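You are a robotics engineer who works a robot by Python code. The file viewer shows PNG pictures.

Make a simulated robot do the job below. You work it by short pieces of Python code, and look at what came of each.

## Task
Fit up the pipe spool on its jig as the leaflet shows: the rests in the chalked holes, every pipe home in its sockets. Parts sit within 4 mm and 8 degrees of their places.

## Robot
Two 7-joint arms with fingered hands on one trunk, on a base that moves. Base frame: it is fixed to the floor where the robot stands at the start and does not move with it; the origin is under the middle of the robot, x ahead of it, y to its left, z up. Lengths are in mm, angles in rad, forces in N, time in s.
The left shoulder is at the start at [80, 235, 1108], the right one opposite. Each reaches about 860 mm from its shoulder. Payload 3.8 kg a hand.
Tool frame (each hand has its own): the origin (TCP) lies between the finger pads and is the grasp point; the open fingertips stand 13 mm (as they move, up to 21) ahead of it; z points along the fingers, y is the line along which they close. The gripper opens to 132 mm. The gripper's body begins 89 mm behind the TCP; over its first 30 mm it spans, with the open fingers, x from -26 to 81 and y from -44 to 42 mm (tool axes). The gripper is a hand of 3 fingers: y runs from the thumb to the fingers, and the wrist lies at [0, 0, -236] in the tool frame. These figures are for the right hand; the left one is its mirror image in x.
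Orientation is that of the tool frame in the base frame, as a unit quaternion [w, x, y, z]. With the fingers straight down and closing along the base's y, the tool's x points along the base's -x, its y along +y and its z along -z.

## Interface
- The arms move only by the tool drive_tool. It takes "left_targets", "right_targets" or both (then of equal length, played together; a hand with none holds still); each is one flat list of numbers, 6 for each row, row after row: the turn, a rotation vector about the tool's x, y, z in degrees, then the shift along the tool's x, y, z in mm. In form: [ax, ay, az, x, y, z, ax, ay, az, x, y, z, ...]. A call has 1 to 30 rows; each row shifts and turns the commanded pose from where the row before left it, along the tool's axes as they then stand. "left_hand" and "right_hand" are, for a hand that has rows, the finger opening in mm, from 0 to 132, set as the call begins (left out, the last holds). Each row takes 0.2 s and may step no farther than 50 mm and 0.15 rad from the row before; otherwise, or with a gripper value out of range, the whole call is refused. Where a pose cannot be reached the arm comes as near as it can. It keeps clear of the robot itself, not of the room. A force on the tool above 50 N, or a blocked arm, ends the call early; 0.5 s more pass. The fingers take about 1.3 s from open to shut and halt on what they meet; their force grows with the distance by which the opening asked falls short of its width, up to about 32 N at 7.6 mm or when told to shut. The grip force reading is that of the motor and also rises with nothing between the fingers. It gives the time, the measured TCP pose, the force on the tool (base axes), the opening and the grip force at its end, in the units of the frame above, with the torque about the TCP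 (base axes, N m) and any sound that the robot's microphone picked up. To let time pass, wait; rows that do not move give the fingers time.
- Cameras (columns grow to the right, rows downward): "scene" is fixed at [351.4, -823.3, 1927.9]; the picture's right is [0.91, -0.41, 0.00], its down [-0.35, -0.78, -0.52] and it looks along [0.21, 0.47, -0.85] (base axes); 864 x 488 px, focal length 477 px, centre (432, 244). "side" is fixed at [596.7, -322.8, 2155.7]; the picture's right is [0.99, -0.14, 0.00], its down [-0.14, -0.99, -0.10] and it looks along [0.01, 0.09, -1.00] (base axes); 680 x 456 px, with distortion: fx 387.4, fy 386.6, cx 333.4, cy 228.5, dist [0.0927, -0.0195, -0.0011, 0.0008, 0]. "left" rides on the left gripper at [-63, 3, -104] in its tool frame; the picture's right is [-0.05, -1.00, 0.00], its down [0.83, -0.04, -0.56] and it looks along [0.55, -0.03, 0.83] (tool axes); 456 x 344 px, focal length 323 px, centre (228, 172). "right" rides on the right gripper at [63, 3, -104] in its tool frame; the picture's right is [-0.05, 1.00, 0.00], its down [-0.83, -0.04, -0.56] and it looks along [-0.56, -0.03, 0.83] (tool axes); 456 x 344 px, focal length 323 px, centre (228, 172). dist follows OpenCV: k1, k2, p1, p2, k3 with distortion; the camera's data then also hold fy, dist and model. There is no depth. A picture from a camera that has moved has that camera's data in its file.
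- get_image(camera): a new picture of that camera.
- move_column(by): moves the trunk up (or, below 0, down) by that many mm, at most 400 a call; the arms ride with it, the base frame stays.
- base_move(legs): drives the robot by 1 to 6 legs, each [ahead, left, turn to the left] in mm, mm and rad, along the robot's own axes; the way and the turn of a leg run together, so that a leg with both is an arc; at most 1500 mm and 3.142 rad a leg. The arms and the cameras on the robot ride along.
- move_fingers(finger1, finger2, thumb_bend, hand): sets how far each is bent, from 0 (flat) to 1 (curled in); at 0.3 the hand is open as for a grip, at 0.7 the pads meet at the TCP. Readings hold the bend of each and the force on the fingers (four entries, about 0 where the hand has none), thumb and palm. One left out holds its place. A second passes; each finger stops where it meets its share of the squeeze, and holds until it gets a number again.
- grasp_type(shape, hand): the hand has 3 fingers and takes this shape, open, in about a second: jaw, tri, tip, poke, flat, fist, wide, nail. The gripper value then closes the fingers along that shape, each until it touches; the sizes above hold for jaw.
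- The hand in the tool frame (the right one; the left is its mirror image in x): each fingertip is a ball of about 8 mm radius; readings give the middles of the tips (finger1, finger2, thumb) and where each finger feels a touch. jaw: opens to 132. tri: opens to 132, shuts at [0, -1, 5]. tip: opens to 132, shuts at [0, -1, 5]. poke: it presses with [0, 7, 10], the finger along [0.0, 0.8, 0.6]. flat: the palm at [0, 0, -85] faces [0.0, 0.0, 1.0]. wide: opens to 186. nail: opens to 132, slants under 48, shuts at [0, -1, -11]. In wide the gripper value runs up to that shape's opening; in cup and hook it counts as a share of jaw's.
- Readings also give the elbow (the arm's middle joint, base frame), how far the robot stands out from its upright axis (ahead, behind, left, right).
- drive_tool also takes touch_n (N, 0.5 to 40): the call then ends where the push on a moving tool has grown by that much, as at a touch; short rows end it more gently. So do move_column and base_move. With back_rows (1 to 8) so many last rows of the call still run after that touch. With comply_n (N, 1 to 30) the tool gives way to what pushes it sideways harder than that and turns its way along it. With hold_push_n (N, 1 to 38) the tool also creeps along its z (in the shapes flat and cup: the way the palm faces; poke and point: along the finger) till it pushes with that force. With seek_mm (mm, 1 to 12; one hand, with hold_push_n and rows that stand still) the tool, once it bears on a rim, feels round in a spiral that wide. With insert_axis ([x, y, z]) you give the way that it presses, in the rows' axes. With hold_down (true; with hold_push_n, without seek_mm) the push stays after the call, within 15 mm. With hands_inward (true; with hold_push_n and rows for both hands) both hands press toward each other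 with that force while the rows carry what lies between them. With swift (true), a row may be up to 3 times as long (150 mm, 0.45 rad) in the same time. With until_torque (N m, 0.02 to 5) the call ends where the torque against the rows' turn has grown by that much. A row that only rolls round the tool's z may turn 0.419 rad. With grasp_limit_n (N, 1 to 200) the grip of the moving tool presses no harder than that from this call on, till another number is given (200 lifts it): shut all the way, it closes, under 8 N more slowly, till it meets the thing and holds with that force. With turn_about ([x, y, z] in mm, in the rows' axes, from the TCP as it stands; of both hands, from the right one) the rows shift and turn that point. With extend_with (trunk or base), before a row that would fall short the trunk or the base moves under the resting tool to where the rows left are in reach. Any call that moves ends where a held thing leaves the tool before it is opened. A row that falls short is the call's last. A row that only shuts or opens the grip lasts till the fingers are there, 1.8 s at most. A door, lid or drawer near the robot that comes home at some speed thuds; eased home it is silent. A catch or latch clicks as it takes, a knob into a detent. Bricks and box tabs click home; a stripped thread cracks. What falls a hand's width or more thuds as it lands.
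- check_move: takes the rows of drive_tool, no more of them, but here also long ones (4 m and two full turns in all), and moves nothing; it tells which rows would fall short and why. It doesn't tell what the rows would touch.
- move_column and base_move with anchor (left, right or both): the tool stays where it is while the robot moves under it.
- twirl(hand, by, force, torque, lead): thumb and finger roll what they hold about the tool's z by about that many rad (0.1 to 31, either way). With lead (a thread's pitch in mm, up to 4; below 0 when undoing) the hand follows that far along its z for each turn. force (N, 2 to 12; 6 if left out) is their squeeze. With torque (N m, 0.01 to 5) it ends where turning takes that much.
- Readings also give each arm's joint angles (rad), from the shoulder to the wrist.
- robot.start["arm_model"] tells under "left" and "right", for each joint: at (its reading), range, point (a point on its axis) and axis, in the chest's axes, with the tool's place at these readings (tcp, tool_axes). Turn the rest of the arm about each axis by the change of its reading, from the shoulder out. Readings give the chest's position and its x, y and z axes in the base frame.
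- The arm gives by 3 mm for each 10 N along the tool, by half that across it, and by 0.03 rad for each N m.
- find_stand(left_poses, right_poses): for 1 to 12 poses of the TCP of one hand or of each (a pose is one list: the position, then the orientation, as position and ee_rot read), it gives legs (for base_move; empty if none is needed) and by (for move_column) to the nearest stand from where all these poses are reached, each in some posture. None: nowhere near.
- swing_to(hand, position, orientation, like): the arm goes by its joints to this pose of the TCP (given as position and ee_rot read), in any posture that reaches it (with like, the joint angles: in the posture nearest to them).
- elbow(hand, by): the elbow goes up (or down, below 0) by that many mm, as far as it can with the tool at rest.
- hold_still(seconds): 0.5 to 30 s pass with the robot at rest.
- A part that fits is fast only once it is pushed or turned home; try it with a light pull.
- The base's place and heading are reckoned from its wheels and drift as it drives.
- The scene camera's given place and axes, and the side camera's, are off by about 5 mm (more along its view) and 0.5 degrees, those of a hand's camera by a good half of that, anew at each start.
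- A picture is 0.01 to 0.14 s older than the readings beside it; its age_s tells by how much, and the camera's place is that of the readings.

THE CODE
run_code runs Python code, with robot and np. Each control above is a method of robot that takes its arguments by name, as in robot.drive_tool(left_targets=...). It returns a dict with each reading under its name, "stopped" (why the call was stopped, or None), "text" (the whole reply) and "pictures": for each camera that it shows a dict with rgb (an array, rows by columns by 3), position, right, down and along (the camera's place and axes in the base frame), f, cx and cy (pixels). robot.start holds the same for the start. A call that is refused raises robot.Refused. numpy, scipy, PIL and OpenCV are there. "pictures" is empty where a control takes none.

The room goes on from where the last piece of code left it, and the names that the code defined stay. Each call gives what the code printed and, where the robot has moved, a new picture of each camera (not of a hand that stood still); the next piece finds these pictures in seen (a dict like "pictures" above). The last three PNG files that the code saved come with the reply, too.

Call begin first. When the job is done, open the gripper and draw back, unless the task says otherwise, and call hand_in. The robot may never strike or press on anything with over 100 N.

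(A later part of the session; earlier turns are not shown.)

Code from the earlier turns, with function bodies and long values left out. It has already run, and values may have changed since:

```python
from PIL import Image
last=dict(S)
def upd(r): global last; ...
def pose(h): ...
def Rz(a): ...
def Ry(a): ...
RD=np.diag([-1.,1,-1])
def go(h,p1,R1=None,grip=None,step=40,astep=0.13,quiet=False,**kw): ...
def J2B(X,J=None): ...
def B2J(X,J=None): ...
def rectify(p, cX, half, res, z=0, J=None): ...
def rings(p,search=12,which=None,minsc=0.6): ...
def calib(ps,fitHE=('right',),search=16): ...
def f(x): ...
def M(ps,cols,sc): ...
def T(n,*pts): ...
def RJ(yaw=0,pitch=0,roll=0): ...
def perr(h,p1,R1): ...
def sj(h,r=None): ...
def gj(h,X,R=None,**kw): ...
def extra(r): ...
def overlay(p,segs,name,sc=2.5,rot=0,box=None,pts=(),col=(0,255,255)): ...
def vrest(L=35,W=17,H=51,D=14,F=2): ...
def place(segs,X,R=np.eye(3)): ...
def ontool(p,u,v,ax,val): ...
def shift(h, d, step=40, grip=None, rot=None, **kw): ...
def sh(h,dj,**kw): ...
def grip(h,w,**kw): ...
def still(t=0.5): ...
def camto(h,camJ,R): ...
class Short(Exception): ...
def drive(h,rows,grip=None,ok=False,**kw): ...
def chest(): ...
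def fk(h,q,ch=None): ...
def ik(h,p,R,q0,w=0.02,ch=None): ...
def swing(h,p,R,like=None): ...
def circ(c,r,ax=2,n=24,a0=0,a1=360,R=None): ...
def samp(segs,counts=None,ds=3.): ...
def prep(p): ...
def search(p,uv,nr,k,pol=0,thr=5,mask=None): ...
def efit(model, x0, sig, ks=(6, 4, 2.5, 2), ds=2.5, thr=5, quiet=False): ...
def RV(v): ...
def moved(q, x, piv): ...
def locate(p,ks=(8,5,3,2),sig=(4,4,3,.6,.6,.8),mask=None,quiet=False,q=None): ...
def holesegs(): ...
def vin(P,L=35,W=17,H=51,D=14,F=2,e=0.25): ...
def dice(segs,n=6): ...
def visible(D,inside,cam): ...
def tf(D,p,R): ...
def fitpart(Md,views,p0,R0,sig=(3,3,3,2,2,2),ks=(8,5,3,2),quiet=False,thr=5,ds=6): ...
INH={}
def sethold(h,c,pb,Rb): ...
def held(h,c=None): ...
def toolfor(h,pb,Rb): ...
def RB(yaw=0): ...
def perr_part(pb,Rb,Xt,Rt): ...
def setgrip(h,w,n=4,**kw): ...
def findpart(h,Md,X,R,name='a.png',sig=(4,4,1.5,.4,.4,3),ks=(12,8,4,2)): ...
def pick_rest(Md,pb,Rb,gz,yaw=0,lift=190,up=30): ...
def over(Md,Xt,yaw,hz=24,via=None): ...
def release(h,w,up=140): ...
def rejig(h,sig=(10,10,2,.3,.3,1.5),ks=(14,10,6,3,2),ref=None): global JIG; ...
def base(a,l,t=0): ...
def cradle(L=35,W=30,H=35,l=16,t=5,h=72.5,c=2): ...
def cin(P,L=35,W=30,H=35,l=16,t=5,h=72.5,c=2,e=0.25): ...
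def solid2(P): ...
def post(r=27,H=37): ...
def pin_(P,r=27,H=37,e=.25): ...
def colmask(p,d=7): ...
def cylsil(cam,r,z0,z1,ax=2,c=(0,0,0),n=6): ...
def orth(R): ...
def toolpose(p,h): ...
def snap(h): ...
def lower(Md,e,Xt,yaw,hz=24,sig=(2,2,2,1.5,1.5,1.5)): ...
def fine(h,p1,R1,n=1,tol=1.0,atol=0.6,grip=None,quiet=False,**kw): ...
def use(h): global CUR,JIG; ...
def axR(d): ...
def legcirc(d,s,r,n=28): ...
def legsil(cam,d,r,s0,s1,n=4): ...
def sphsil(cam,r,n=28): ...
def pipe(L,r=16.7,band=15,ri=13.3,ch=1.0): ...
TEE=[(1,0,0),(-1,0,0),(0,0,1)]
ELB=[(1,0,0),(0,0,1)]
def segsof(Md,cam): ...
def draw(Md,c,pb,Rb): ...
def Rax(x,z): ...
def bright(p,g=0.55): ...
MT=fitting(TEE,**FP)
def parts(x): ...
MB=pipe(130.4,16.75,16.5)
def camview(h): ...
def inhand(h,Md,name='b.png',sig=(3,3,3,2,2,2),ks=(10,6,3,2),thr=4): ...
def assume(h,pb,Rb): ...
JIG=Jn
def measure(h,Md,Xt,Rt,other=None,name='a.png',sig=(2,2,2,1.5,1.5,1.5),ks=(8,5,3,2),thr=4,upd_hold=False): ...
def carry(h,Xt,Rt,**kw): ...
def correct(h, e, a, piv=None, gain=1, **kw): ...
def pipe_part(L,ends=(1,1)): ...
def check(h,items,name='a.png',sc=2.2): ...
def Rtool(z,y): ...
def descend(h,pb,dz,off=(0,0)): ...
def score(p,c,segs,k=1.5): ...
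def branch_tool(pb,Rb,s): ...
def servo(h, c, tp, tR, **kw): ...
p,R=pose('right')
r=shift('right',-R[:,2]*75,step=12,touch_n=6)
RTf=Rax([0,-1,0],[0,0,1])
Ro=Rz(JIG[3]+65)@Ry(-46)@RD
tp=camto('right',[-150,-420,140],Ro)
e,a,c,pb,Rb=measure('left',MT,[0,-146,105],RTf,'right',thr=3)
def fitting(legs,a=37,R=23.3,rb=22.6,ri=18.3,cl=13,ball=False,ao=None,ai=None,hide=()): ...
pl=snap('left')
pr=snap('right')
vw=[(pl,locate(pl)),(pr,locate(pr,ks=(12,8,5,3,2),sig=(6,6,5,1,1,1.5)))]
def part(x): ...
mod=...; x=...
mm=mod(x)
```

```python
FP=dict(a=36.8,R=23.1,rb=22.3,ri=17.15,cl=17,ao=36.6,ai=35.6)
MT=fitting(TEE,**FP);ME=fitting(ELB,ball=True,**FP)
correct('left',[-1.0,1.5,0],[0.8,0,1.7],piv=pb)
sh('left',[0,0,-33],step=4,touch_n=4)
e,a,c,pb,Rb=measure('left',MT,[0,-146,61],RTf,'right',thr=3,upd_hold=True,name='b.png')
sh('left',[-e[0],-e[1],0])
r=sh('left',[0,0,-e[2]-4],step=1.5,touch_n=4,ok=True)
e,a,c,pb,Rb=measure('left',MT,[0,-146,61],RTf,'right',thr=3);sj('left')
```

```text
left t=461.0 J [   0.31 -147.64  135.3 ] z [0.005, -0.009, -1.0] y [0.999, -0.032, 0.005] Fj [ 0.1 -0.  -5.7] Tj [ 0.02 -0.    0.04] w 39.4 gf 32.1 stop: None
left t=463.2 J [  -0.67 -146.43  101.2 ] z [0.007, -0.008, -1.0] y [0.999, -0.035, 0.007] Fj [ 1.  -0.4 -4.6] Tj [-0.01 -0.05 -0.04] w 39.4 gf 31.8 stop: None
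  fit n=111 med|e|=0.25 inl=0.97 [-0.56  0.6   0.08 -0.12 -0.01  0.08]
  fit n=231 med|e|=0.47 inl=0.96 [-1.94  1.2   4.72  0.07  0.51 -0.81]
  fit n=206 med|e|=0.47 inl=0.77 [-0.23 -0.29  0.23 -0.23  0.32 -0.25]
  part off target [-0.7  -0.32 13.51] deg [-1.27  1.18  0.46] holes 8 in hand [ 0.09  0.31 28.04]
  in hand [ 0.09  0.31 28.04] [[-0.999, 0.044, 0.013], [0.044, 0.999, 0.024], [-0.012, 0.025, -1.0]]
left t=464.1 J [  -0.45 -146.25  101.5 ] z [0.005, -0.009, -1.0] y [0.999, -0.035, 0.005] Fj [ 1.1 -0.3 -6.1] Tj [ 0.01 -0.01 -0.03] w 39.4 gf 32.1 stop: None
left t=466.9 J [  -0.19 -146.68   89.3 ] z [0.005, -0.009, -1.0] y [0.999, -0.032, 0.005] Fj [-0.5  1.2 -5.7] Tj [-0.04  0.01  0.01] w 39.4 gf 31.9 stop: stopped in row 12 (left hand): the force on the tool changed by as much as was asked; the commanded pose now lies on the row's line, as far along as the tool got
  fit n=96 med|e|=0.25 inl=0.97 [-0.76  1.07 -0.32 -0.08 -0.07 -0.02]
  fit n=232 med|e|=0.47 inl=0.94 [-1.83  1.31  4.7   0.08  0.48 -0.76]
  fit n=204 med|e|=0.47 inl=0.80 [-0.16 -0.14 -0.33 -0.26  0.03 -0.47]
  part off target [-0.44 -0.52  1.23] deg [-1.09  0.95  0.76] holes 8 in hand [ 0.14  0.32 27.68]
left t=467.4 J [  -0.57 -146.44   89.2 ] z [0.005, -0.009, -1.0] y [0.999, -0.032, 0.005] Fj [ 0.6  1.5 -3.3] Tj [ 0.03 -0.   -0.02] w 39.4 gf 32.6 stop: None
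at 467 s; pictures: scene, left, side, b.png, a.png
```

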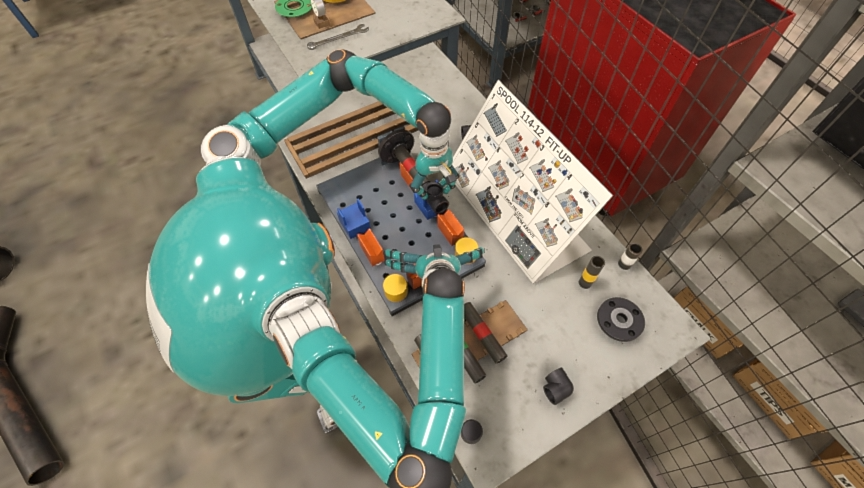

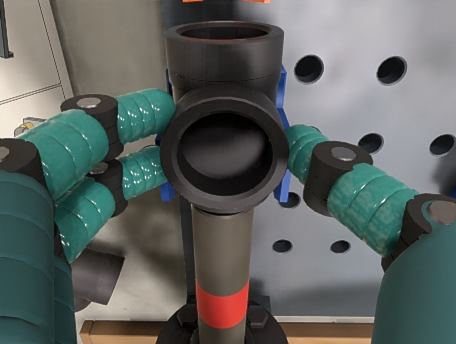

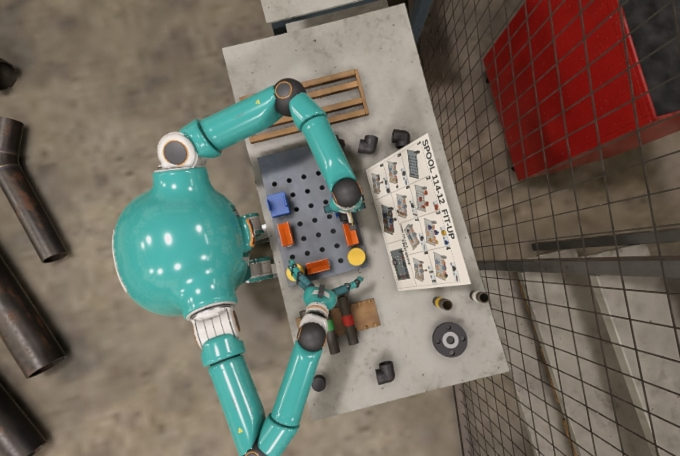

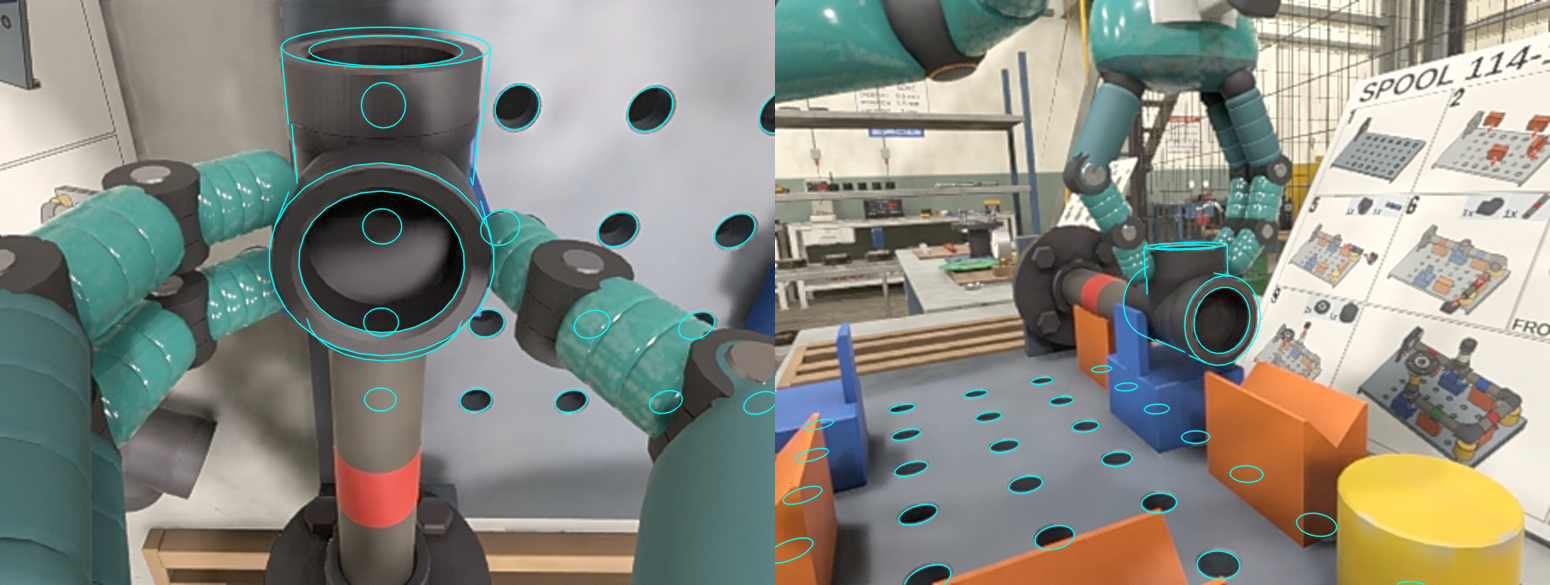

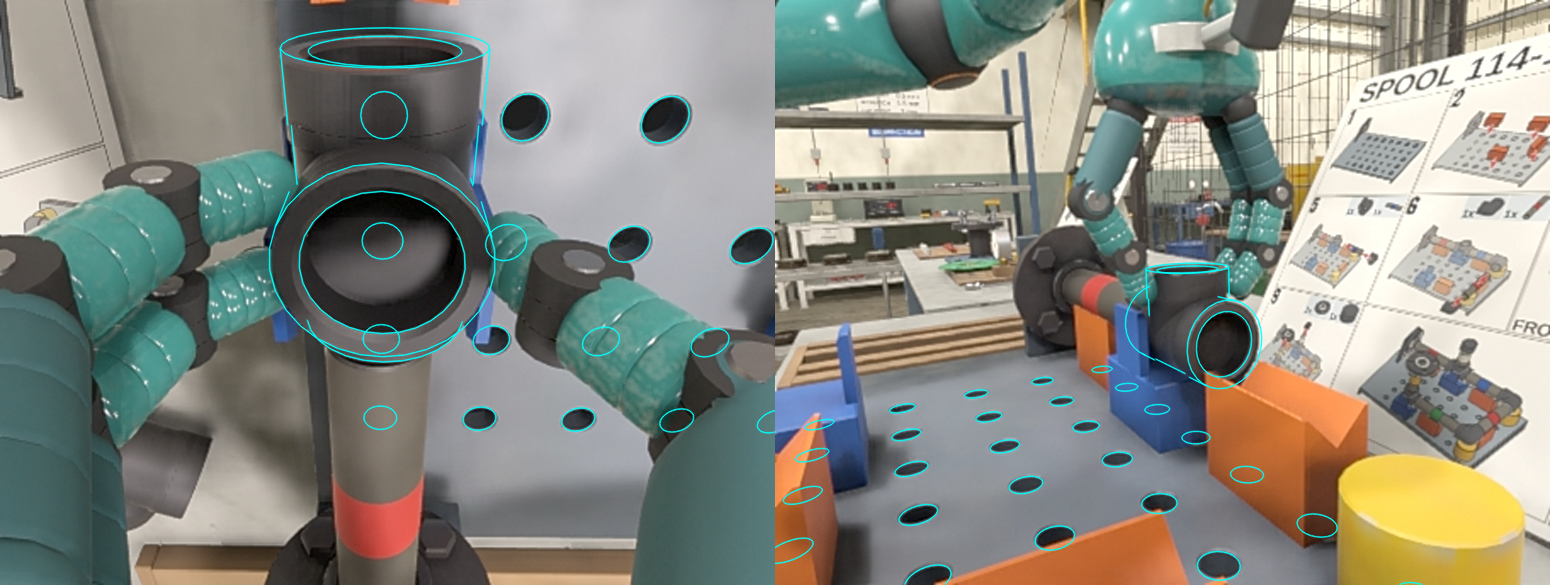

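```python
def slide(h,dj,total,inc=4,step=1.33,tn=9,fstop=7,**kw):
    dj=np.array(dj,float);still();f0=Rz(JIG[3]).T@np.array(last[h+'_contact_force']);done=0
    while done<total-1e-6:
        s=min(inc,total-done);r=sh(h,dj*s,step=step,touch_n=tn,ok=True,**kw);done+=s
        f=Rz(JIG[3]).T@np.array(last[h+'_contact_force'])-f0
        if r['stopped'] or -f@dj>fstop:break
    print('  commanded',done);
    for l in r['text'].split('\n'):
        if 'sound' in l or 'hear' in l or 'click' in l: print(l)
    return r
r=slide('left',[0,1,0],28)
e,a,c,pb,Rb=measure('left',MT,[0,-125,61],RTf,'right',thr=3);sj('left')
```

```text
left t=469.0 J [   0.21 -143.81   90.  ] z [0.005, -0.009, -1.0] y [0.999, -0.032, 0.005] Fj [-0.5 -0.1 -4.3] Tj [-0.03  0.03 -0.02] w 39.4 gf 32.2 stop: None
left t=470.0 J [   0.21 -139.99   90.7 ] z [0.005, -0.009, -1.0] y [0.999, -0.035, 0.005] Fj [ 0.2 -1.6 -3.7] Tj [-0.01 -0.01  0.03] w 39.4 gf 32.2 stop: None
left t=471.1 J [   0.6  -137.21   89.1 ] z [0.005, -0.012, -1.0] y [0.999, -0.038, 0.005] Fj [ 0.8 -4.5 -3.8] Tj [-0.03 -0.04 -0.08] w 39.4 gf 31.9 stop: None
left t=472.2 J [   0.69 -131.49   90.3 ] z [0.005, -0.009, -1.0] y [0.999, -0.035, 0.005] Fj [-0.3 -0.9 -4.4] Tj [-0.01 -0.01 -0.05] w 39.1 gf 32.6 stop: None
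left t=473.2 J [   0.42 -128.34   89.6 ] z [0.005, -0.009, -1.0] y [0.999, -0.035, 0.005] Fj [-0.7 -1.9 -2.9] Tj [-0.06  0.03 -0.02] w 38.9 gf 32.1 stop: None
left t=474.2 J [   0.08 -126.8    89.9 ] z [0.003, -0.013, -1.0] y [0.999, -0.041, 0.004] Fj [ 1.2 -7.4 -1.7] Tj [-0.04  0.1  -0.09] w 39.1 gf 32.2 stop: None
  commanded 24
  fit n=105 med|e|=0.27 inl=0.94 [-0.59  0.5   0.57 -0.07  0.07 -0.04]
  fit n=230 med|e|=0.45 inl=0.91 [-1.58  1.39  4.42  0.03  0.54 -0.81]
  fit n=201 med|e|=0.47 inl=0.78 [-0.01  0.14 -0.12  0.3  -0.22 -0.34]
  part off target [-0.12 -1.41  1.75] deg [-2.05  0.98  0.44] holes 9 in hand [-0.02 -0.25 27.99]
left t=474.8 J [  -0.02 -126.79   89.9 ] z [0.005, -0.015, -1.0] y [0.999, -0.041, 0.005] Fj [ 1.  -7.2 -1. ] Tj [-0.08  0.01 -0.16] w 39.1 gf 32.7 stop: None
at 475 s; pictures: scene, left, side, a.png
```

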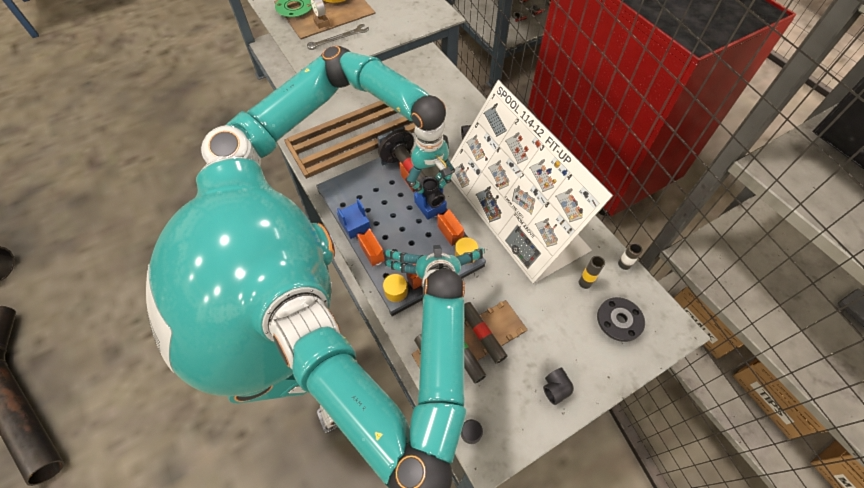

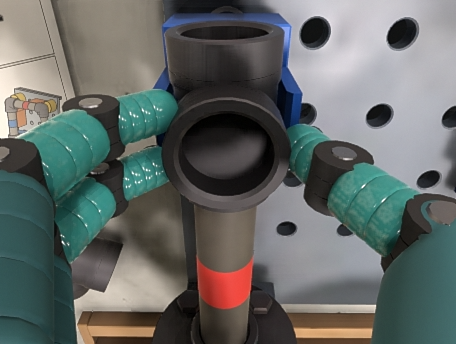

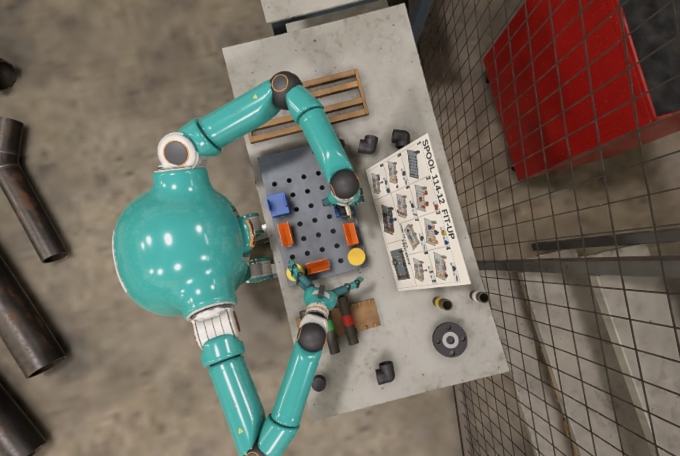

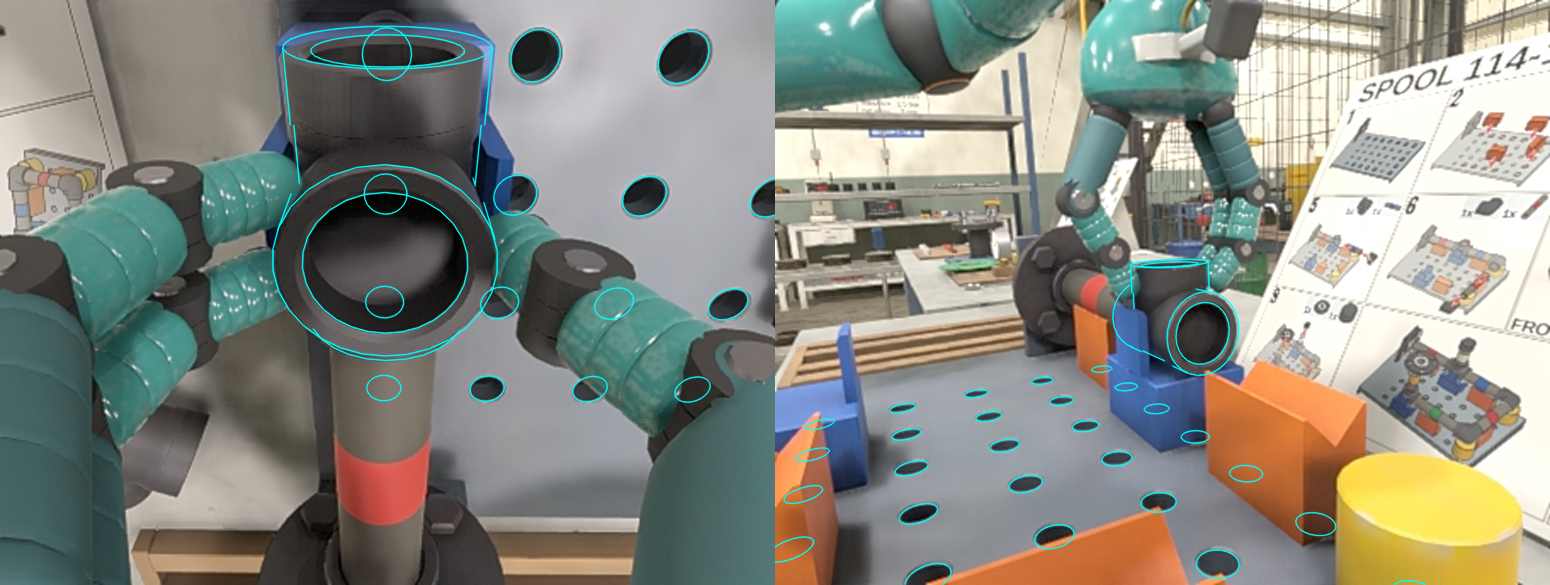

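```python
r=shift('left',Rz(JIG[3])@np.array([0,2.5,-0.5]),rot=np.radians([0,0,1.2]),step=1,touch_n=10,ok=True);still();sj('left',r)
sh('left',[0,-2.5,0])
setgrip('left',60);sh('left',[0,0,30],step=10)
gj('left',[-25,-105,165],RJ(-90))
MT2=fitting(TEE,hide=(1,),**FP)
check('left',[('tee',MT2,[0,-125,61.5],RTf),('red1',pipe_part(155.4,(0,0)),[0,-25,61.5],RB(90))])
pr=snap('right');cr=locate(pr,ks=(12,8,5,3,2),sig=(6,6,5,1,1,1.5))
overlay(bright(cr,.6),list(draw(MT,cr,J2B([0,-125,61.5]),RTf)),'b.png',8,180,box=(160,95,300,205))
```

```text
left t=476.3 J [   0.81 -125.57   90.2 ] z [0.011, -0.019, -1.0] y [0.999, -0.032, 0.012] Fj [  1.4 -12.   -3.1] Tj [-0.08  0.07 -0.2 ] w 39.1 gf 32.2 stop: None
left t=476.7 J [   0.98 -125.89   89.8 ] z [0.01, -0.018, -1.0] y [1.0, -0.029, 0.011] Fj [-0.4 -8.3 -1.7] Tj [-0.08  0.04 -0.18] w 39.1 gf 32.2 stop: None
left t=479.2 J [   0.42 -126.43   91.3 ] z [0.007, -0.02, -1.0] y [0.999, -0.036, 0.008] Fj [ 1.2  0.8 -0.3] Tj [-0.   -0.01  0.01] w 59.8 gf 0.1 stop: None
left t=480.2 J [  -1.08 -123.46  118.6 ] z [0.011, -0.012, -1.0] y [1.0, -0.021, 0.011] Fj [0.2 0.7 0.3] Tj [-0.03 -0.04  0.04] w 59.8 gf 0.0 stop: None
left t=481.3 J [ -22.36 -104.85  164.6 ] z [-0.006, -0.003, -1.0] y [1.0, 0.003, -0.006] Fj [ 0.5 -0.8 -0.1] Tj [ 0.01 -0.    0.02] w 59.8 gf 0.0 stop: None
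   tee off [ 0.92 -0.79 -0.58] deg [-0.48  0.13  0.77]
   red1 off [ 0.68 -0.14  0.16] deg [-0.07 -0.   -0.11]
   holes 10
  fit n=232 med|e|=0.45 inl=0.95 [-2.32  1.26  3.43  0.12  0.54 -0.7 ]
at 482 s; pictures: scene, left, side, a.png, b.png
```

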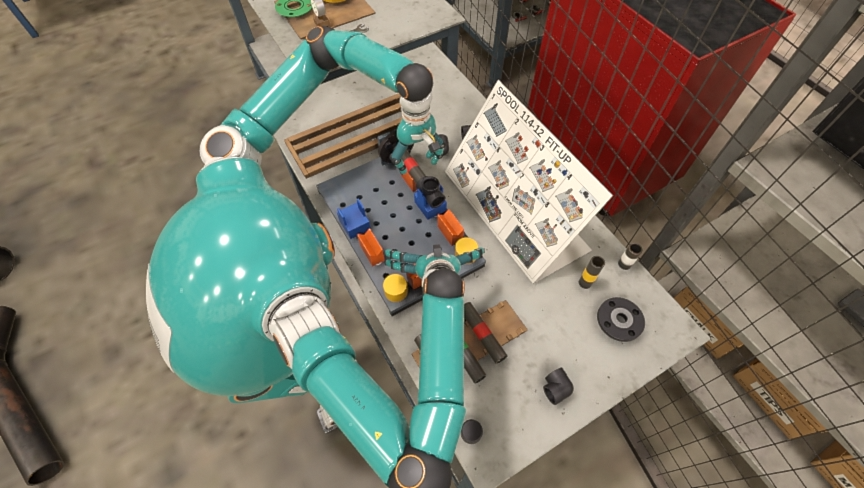

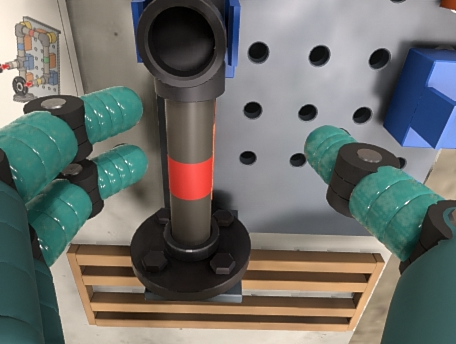

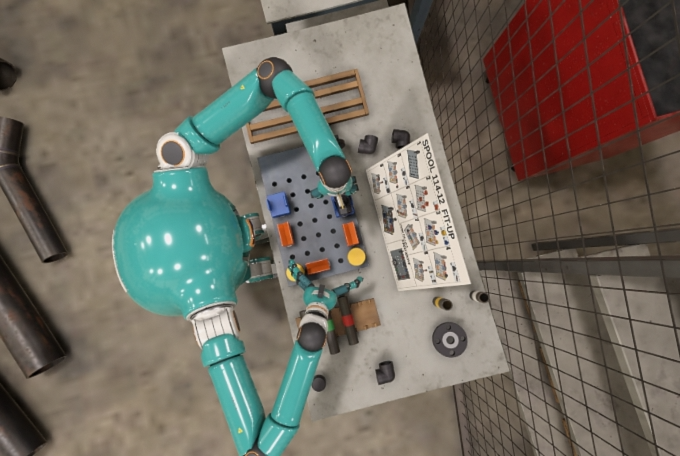

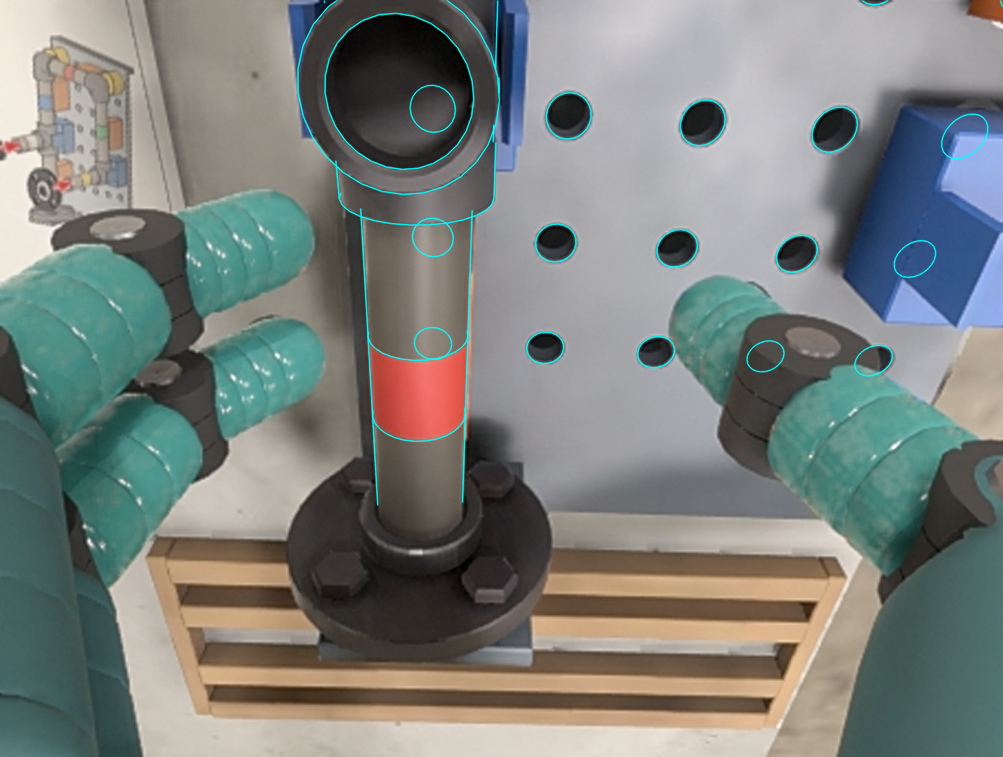

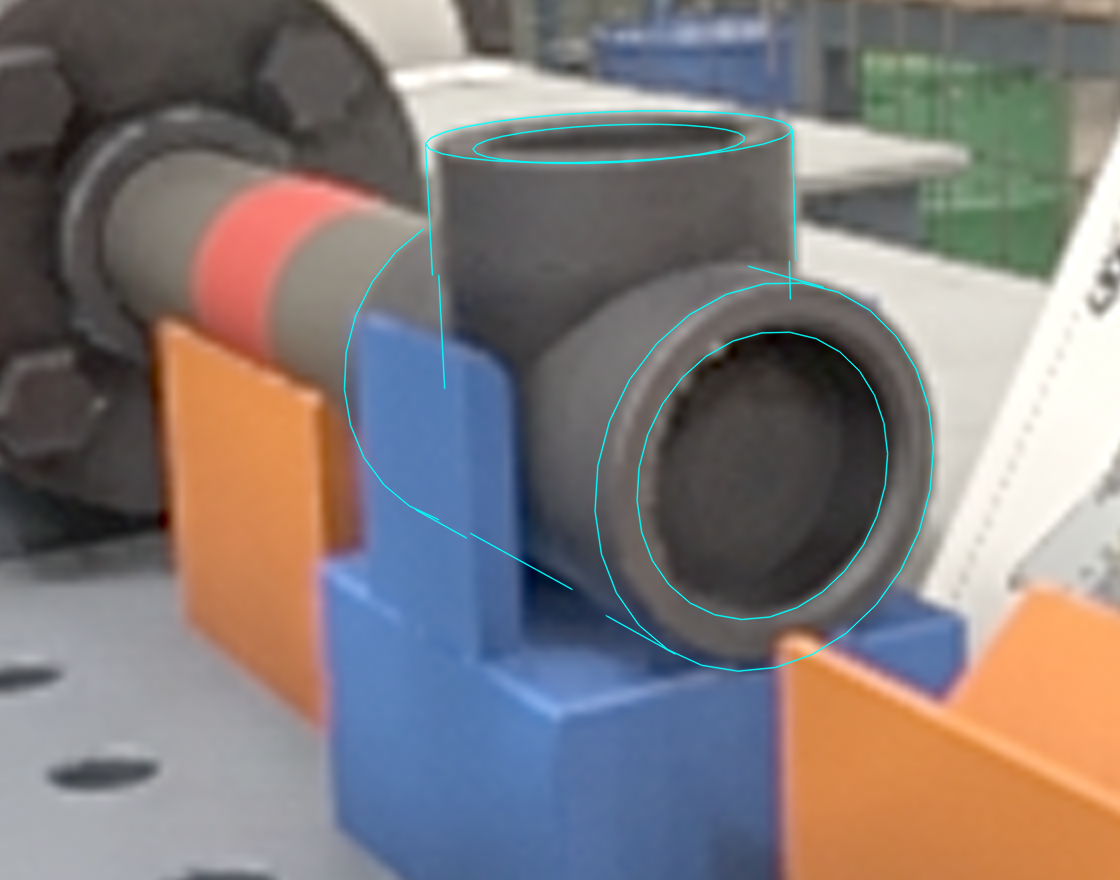

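```python
FP=dict(a=36.3,R=22.7,rb=22.0,ri=17.0,cl=17,ao=36.2,ai=35.4)
MT=fitting(TEE,**FP);ME=fitting(ELB,ball=True,**FP);MT2=fitting(TEE,hide=(1,),**FP)
gj('left',[-20,0,190],RJ(-45));gj('left',[40,150,180],RJ(0))
def swingj(h,X,R,lk):
    q=np.array(last[h+'_joint angles']);q1,e=ik(h,J2B(X),R,np.array(lk,float));print(q1,e)
    path=np.array([B2J(fk(h,q+(q1-q)*t)[0]) for t in np.linspace(0,1,7)]);print(path.round())
    assert e<1 and path[:,2].min()>min(path[0,2],path[-1,2])-15
    return swing(h,J2B(X),R,q1)
sh('right',[0,0,50]);print(last['right_joint angles'])
swingj('right',[-40,-380,190],Rz(JIG[3]+70)@Ry(-10)@RD,[2.1,1.3,-1.2,1.9,2.0,-1.6,-2.0])
```

```text
left t=483.6 J [-21.08   0.59 190.5 ] z [0.004, 0.005, -1.0] y [0.706, 0.709, 0.006] Fj [ 0.2 -0.4  0.9] Tj [-0.   -0.03 -0.01] w 59.8 gf 0.2 stop: None
left t=485.5 J [ 40.6  149.99 180.8 ] z [-0.004, 0.0, -1.0] y [0.002, 1.0, 0.0] Fj [ 0.8 -0.4 -0.1] Tj [-0.01  0.    0.03] w 59.8 gf 0.2 stop: None
right t=486.2 J [ -98.22 -312.88  162.7 ] z [0.304, 0.649, -0.697] y [-0.905, 0.425, 0.001] Fj [0.9 0.3 0.7] Tj [-0.   -0.03  0.02] w 185.7 gf 0.0 stop: None
[0.328, 1.794, 0.513, 2.386, 2.131, -0.909, -1.728]
[ 2.14  1.54 -1.18  1.96  2.07 -1.66 -1.79] 0.0017778401385167182
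[[ -99. -314.  164.]
 [ -83. -331.  162.]
 [ -69. -341.  160.]
 [ -59. -348.  160.]
 [ -51. -354.  163.]
 [ -44. -363.  172.]
 [ -40. -380.  190.]]
[]
right t=490.4 J [ -40.24 -379.58  189.6 ] z [0.057, 0.165, -0.985] y [-0.94, 0.34, 0.003] Fj [-0.1  0.3  0. ] Tj [-0.01  0.01  0.  ] w 185.7 gf 0.1 stop: None
[2.091, 1.536, -1.133, 1.963, 2.07, -1.67, -1.789]
at 490 s; pictures: scene, right, left, side
```

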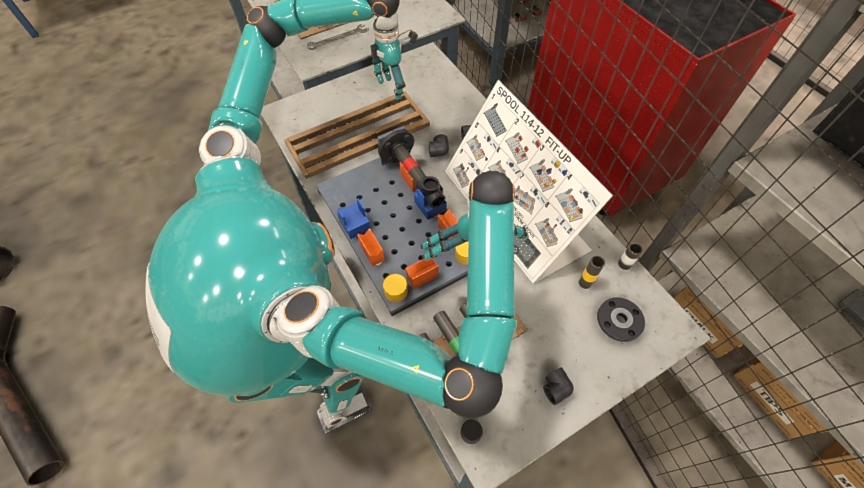

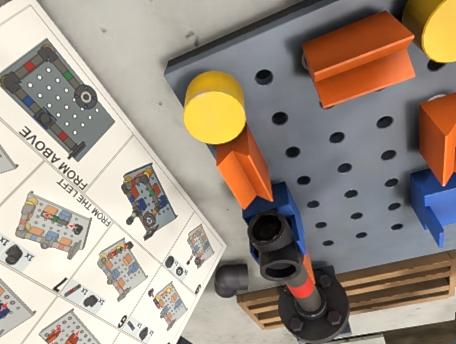

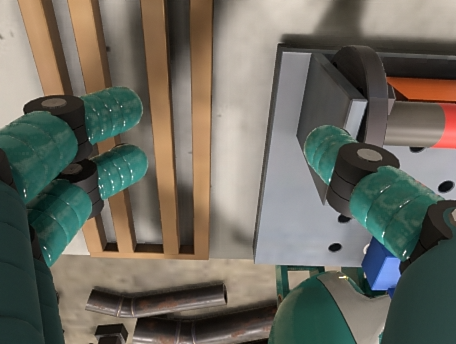

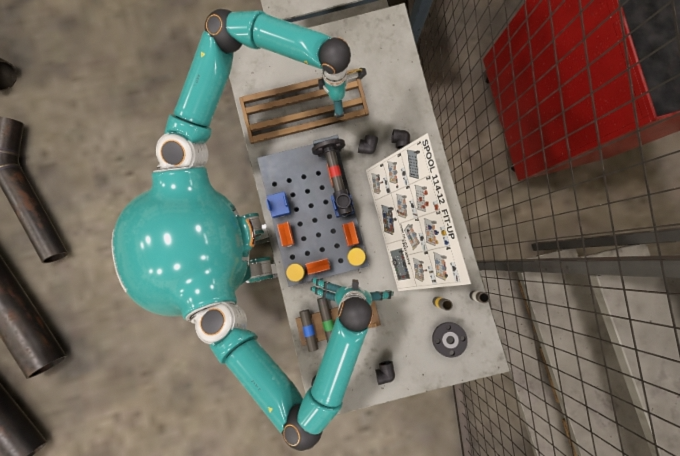

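```python
use('right')
upd(robot.grasp_type(shape='jaw',hand='right'))
base(-130,0)
gj('right',[-100,-250,170],RJ(80,0));rejig('right');print(last['right_joint angles'])
gj('right',[-190,-470,140],RJ(90),grip=45);gj('right',[-211,-489,35],RJ(90));still();print(last['right_joint angles'])
pb,Rb=findpart('right',MB,[-211.5,-489.5,-10.5],RB(90),'b.png',sig=(4,4,1.5,.3,.3,1))
```

```text
[]
base [53.7, -224.1, 0.11] None
right t=494.4 J [-101.95 -251.01  169.65] z [-0.002, -0.001, -1.0] y [-0.985, 0.172, 0.001] Fj [-0.1 -0.1  0.1] Tj [ 0.03  0.01 -0.01] w 131.3 gf 0.0 stop: None
  fit n=303 med|e|=0.26 inl=0.98 [-0.78 -0.21  1.    0.13  0.04  0.13]
JIG [635.52 -11.75 892.65   7.24] -> [636.9  -11.71 892.65   7.1 ] holes 19
[2.215, 0.976, -1.239, 1.576, 1.909, -1.794, -1.836]
right t=496.6 J [-188.79 -469.35  140.95] z [0.004, 0.001, -1.0] y [-1.0, 0.001, -0.004] Fj [ 0.8  0.5 -0.4] Tj [ 0.01 -0.01 -0.05] w 47.9 gf 0.0 stop: None
right t=497.6 J [-210.19 -488.25   33.25] z [0.001, -0.002, -1.0] y [-1.0, 0.001, -0.001] Fj [-0.4  0.  -0.4] Tj [ 0.    0.   -0.03] w 45.0 gf 0.0 stop: None
[1.658, 1.787, -1.171, 2.18, 1.796, -1.463, -2.349]
  fit n=65 med|e|=0.23 inl=0.97 [-0.12  0.06 -0.15 -0.07 -0.01 -0.13]
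  found [-207.4  -488.05   -9.57] [-0.19  0.18 89.97]
at 498 s; pictures: scene, right, left, side, c.png, b.png
```

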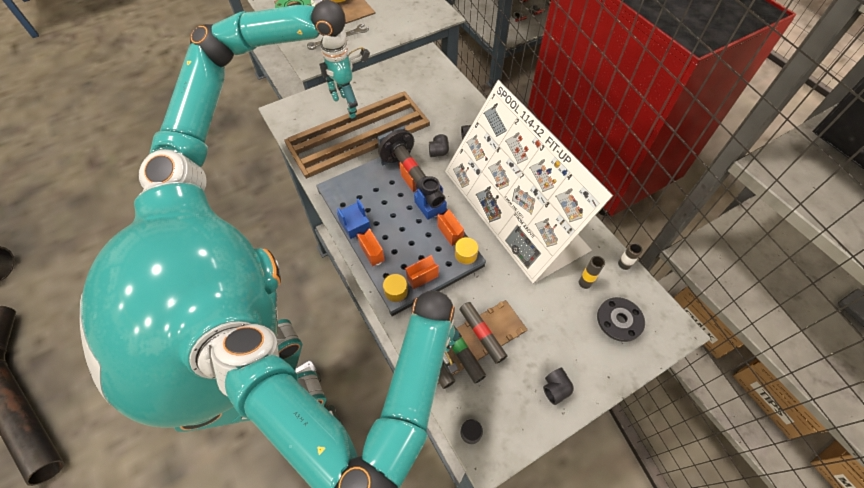

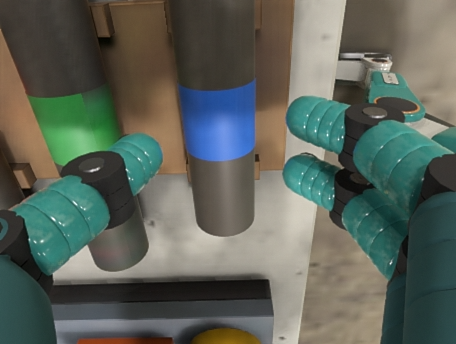

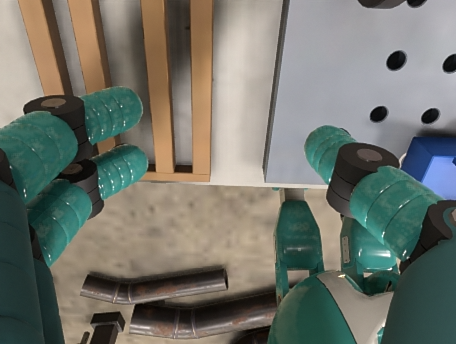

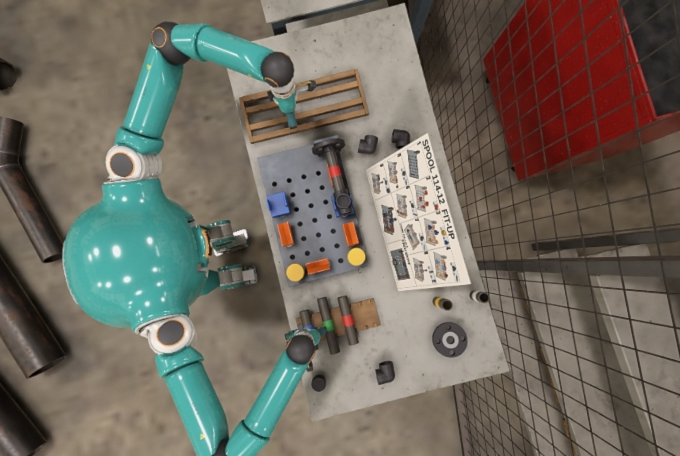

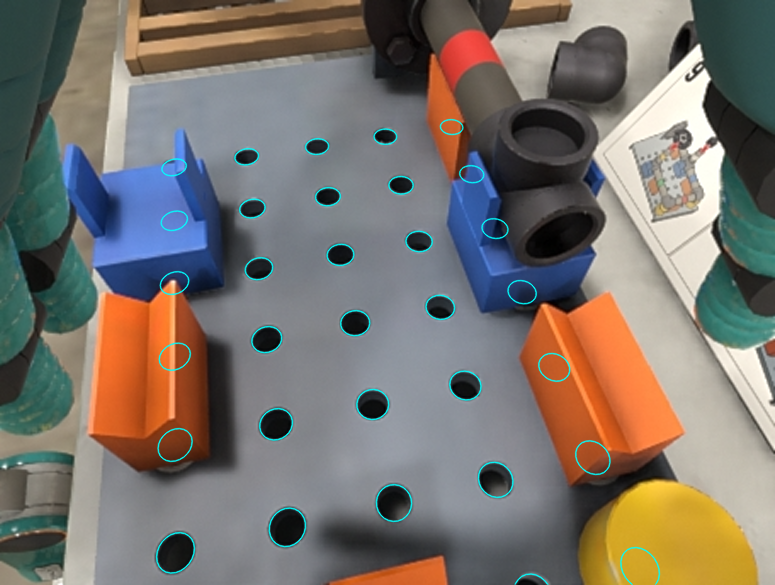

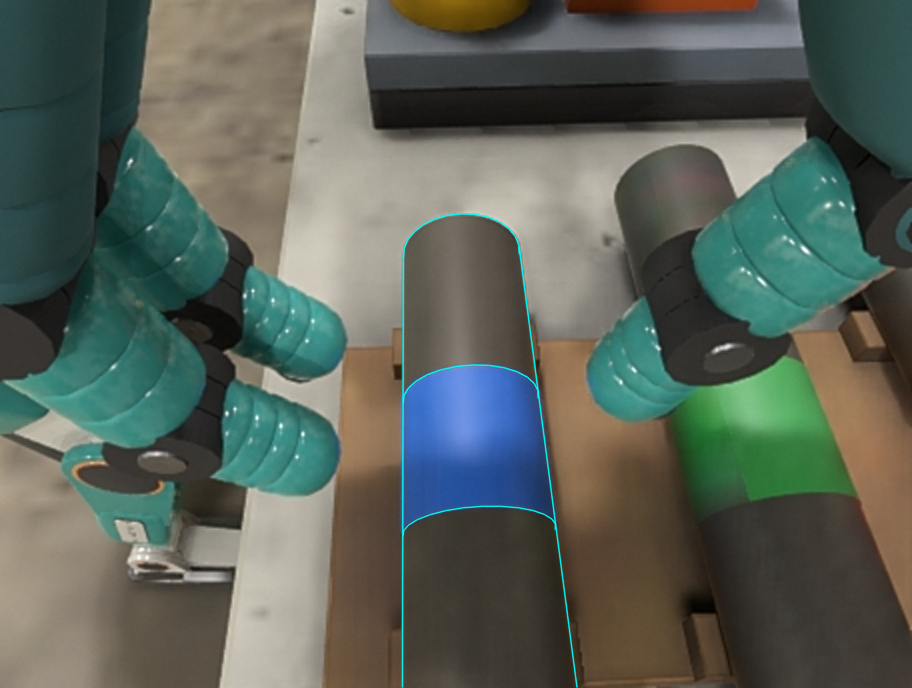

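```python
descend('right',pb,4.5)
grip('right',0,grasp_limit_n=200);still();assume('right',pb,Rb)
sh('right',[0,0,25],step=8);sh('right',[0,0,110])
inhand('right',MB);sj('right')
def squarepipe(h):
    x=INH[h][1][:,0];z=np.array([0,0,-1.]);z=z-x*(z@x);z/=np.linalg.norm(z);INH[h]=(INH[h][0],np.c_[x,np.cross(z,x),z])
squarepipe('right')
carry('right',[-60,-380,140],RB(90));carry('right',[2,-234,135],RB(90));print(last['right_joint angles'])
carry('right',[2,-234,80],RB(90),step=15)
e,a,c,pb,Rb=measure('right',MB,[0,-234,62],RB(90))
```

```text
right t=498.6 J [-207.88 -487.53   33.75] z [-0.0, -0.003, -1.0] y [-1.0, 0.001, 0.0] Fj [ 0.3 -0.4  0.4] Tj [-0.03  0.01 -0.02] w 45.0 gf 0.1 stop: None
right t=500.5 J [-207.45 -488.09   -3.75] z [-0.0, -0.003, -1.0] y [-1.0, 0.001, 0.0] Fj [-0.1 -0.3  0.9] Tj [-0.02  0.01  0.02] w 45.0 gf 0.1 stop: None
right t=502.4 J [-206.67 -486.67   -4.05] z [-0.0, -0.003, -1.0] y [-1.0, 0.002, 0.0] Fj [ 1.   0.1 -0.3] Tj [ 0.01  0.03 -0.04] w 30.4 gf 32.5 stop: None
   tips [[12.1, 22.8, 4.3], [-12.2, 23.7, 4.3], [0.3, -20.9, 3.1]] [14.5, 14.2, 0.0, 0.0, 28.9, 0.1]
right t=504.7 J [-206.67 -486.67   20.75] z [0.001, -0.002, -1.0] y [-1.0, 0.001, -0.001] Fj [ 0.2  0.7 -2.9] Tj [-0.   -0.01 -0.04] w 30.4 gf 32.0 stop: None
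right t=505.9 J [-208.13 -488.71  132.25] z [0.001, -0.002, -1.0] y [-1.0, 0.001, -0.001] Fj [ 0.1 -0.5 -3. ] Tj [-0.03  0.   -0.01] w 30.4 gf 31.4 stop: None
  fit n=59 med|e|=0.28 inl=0.93 [ 0.02 -0.16  0.13 -0.24 -0.03  0.18]
  in hand [0.3  0.65 3.54] [[-1.0, 0.005, -0.014], [0.005, 1.0, -0.001], [0.014, -0.001, -1.0]]
right t=506.4 J [-207.92 -488.63  131.85] z [0.001, -0.002, -1.0] y [-1.0, 0.001, -0.001] Fj [ 0.4  0.1 -3.2] Tj [0.01 0.01 0.03] w 30.4 gf 31.2 stop: None
right t=507.8 J [ -57.37 -379.51  141.65] z [-0.011, 0.012, -1.0] y [-1.0, 0.001, 0.011] Fj [-0.3  0.  -2.8] Tj [0.03 0.01 0.04] w 30.4 gf 31.9 stop: None
right t=509.0 J [   3.15 -232.67  139.35] z [0.005, 0.018, -1.0] y [-1.0, 0.011, -0.005] Fj [ 0.3  0.3 -2.7] Tj [-0.   -0.01 -0.01] w 30.3 gf 32.3 stop: None
[2.115, 0.702, -1.175, 1.04, 1.672, -1.819, -2.311]
right t=510.2 J [   2.52 -234.5    83.35] z [0.005, 0.018, -1.0] y [-1.0, 0.002, -0.005] Fj [-0.2 -0.4 -3. ] Tj [-0.03  0.03  0.01] w 30.3 gf 31.9 stop: None
  fit n=97 med|e|=0.42 inl=0.93 [ 0.94  1.28  0.24 -0.2   0.15  0.12]
  fit n=60 med|e|=0.27 inl=0.93 [-0.   -0.02 -0.01 -0.01 -0.   -0.01]
  part off target [ 1.96  0.51 19.59] deg [-0.04  0.21  0.25] holes 12 in hand [0.7  0.32 2.84]
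at 511 s; pictures: scene, right, side, b.png, a.png
```

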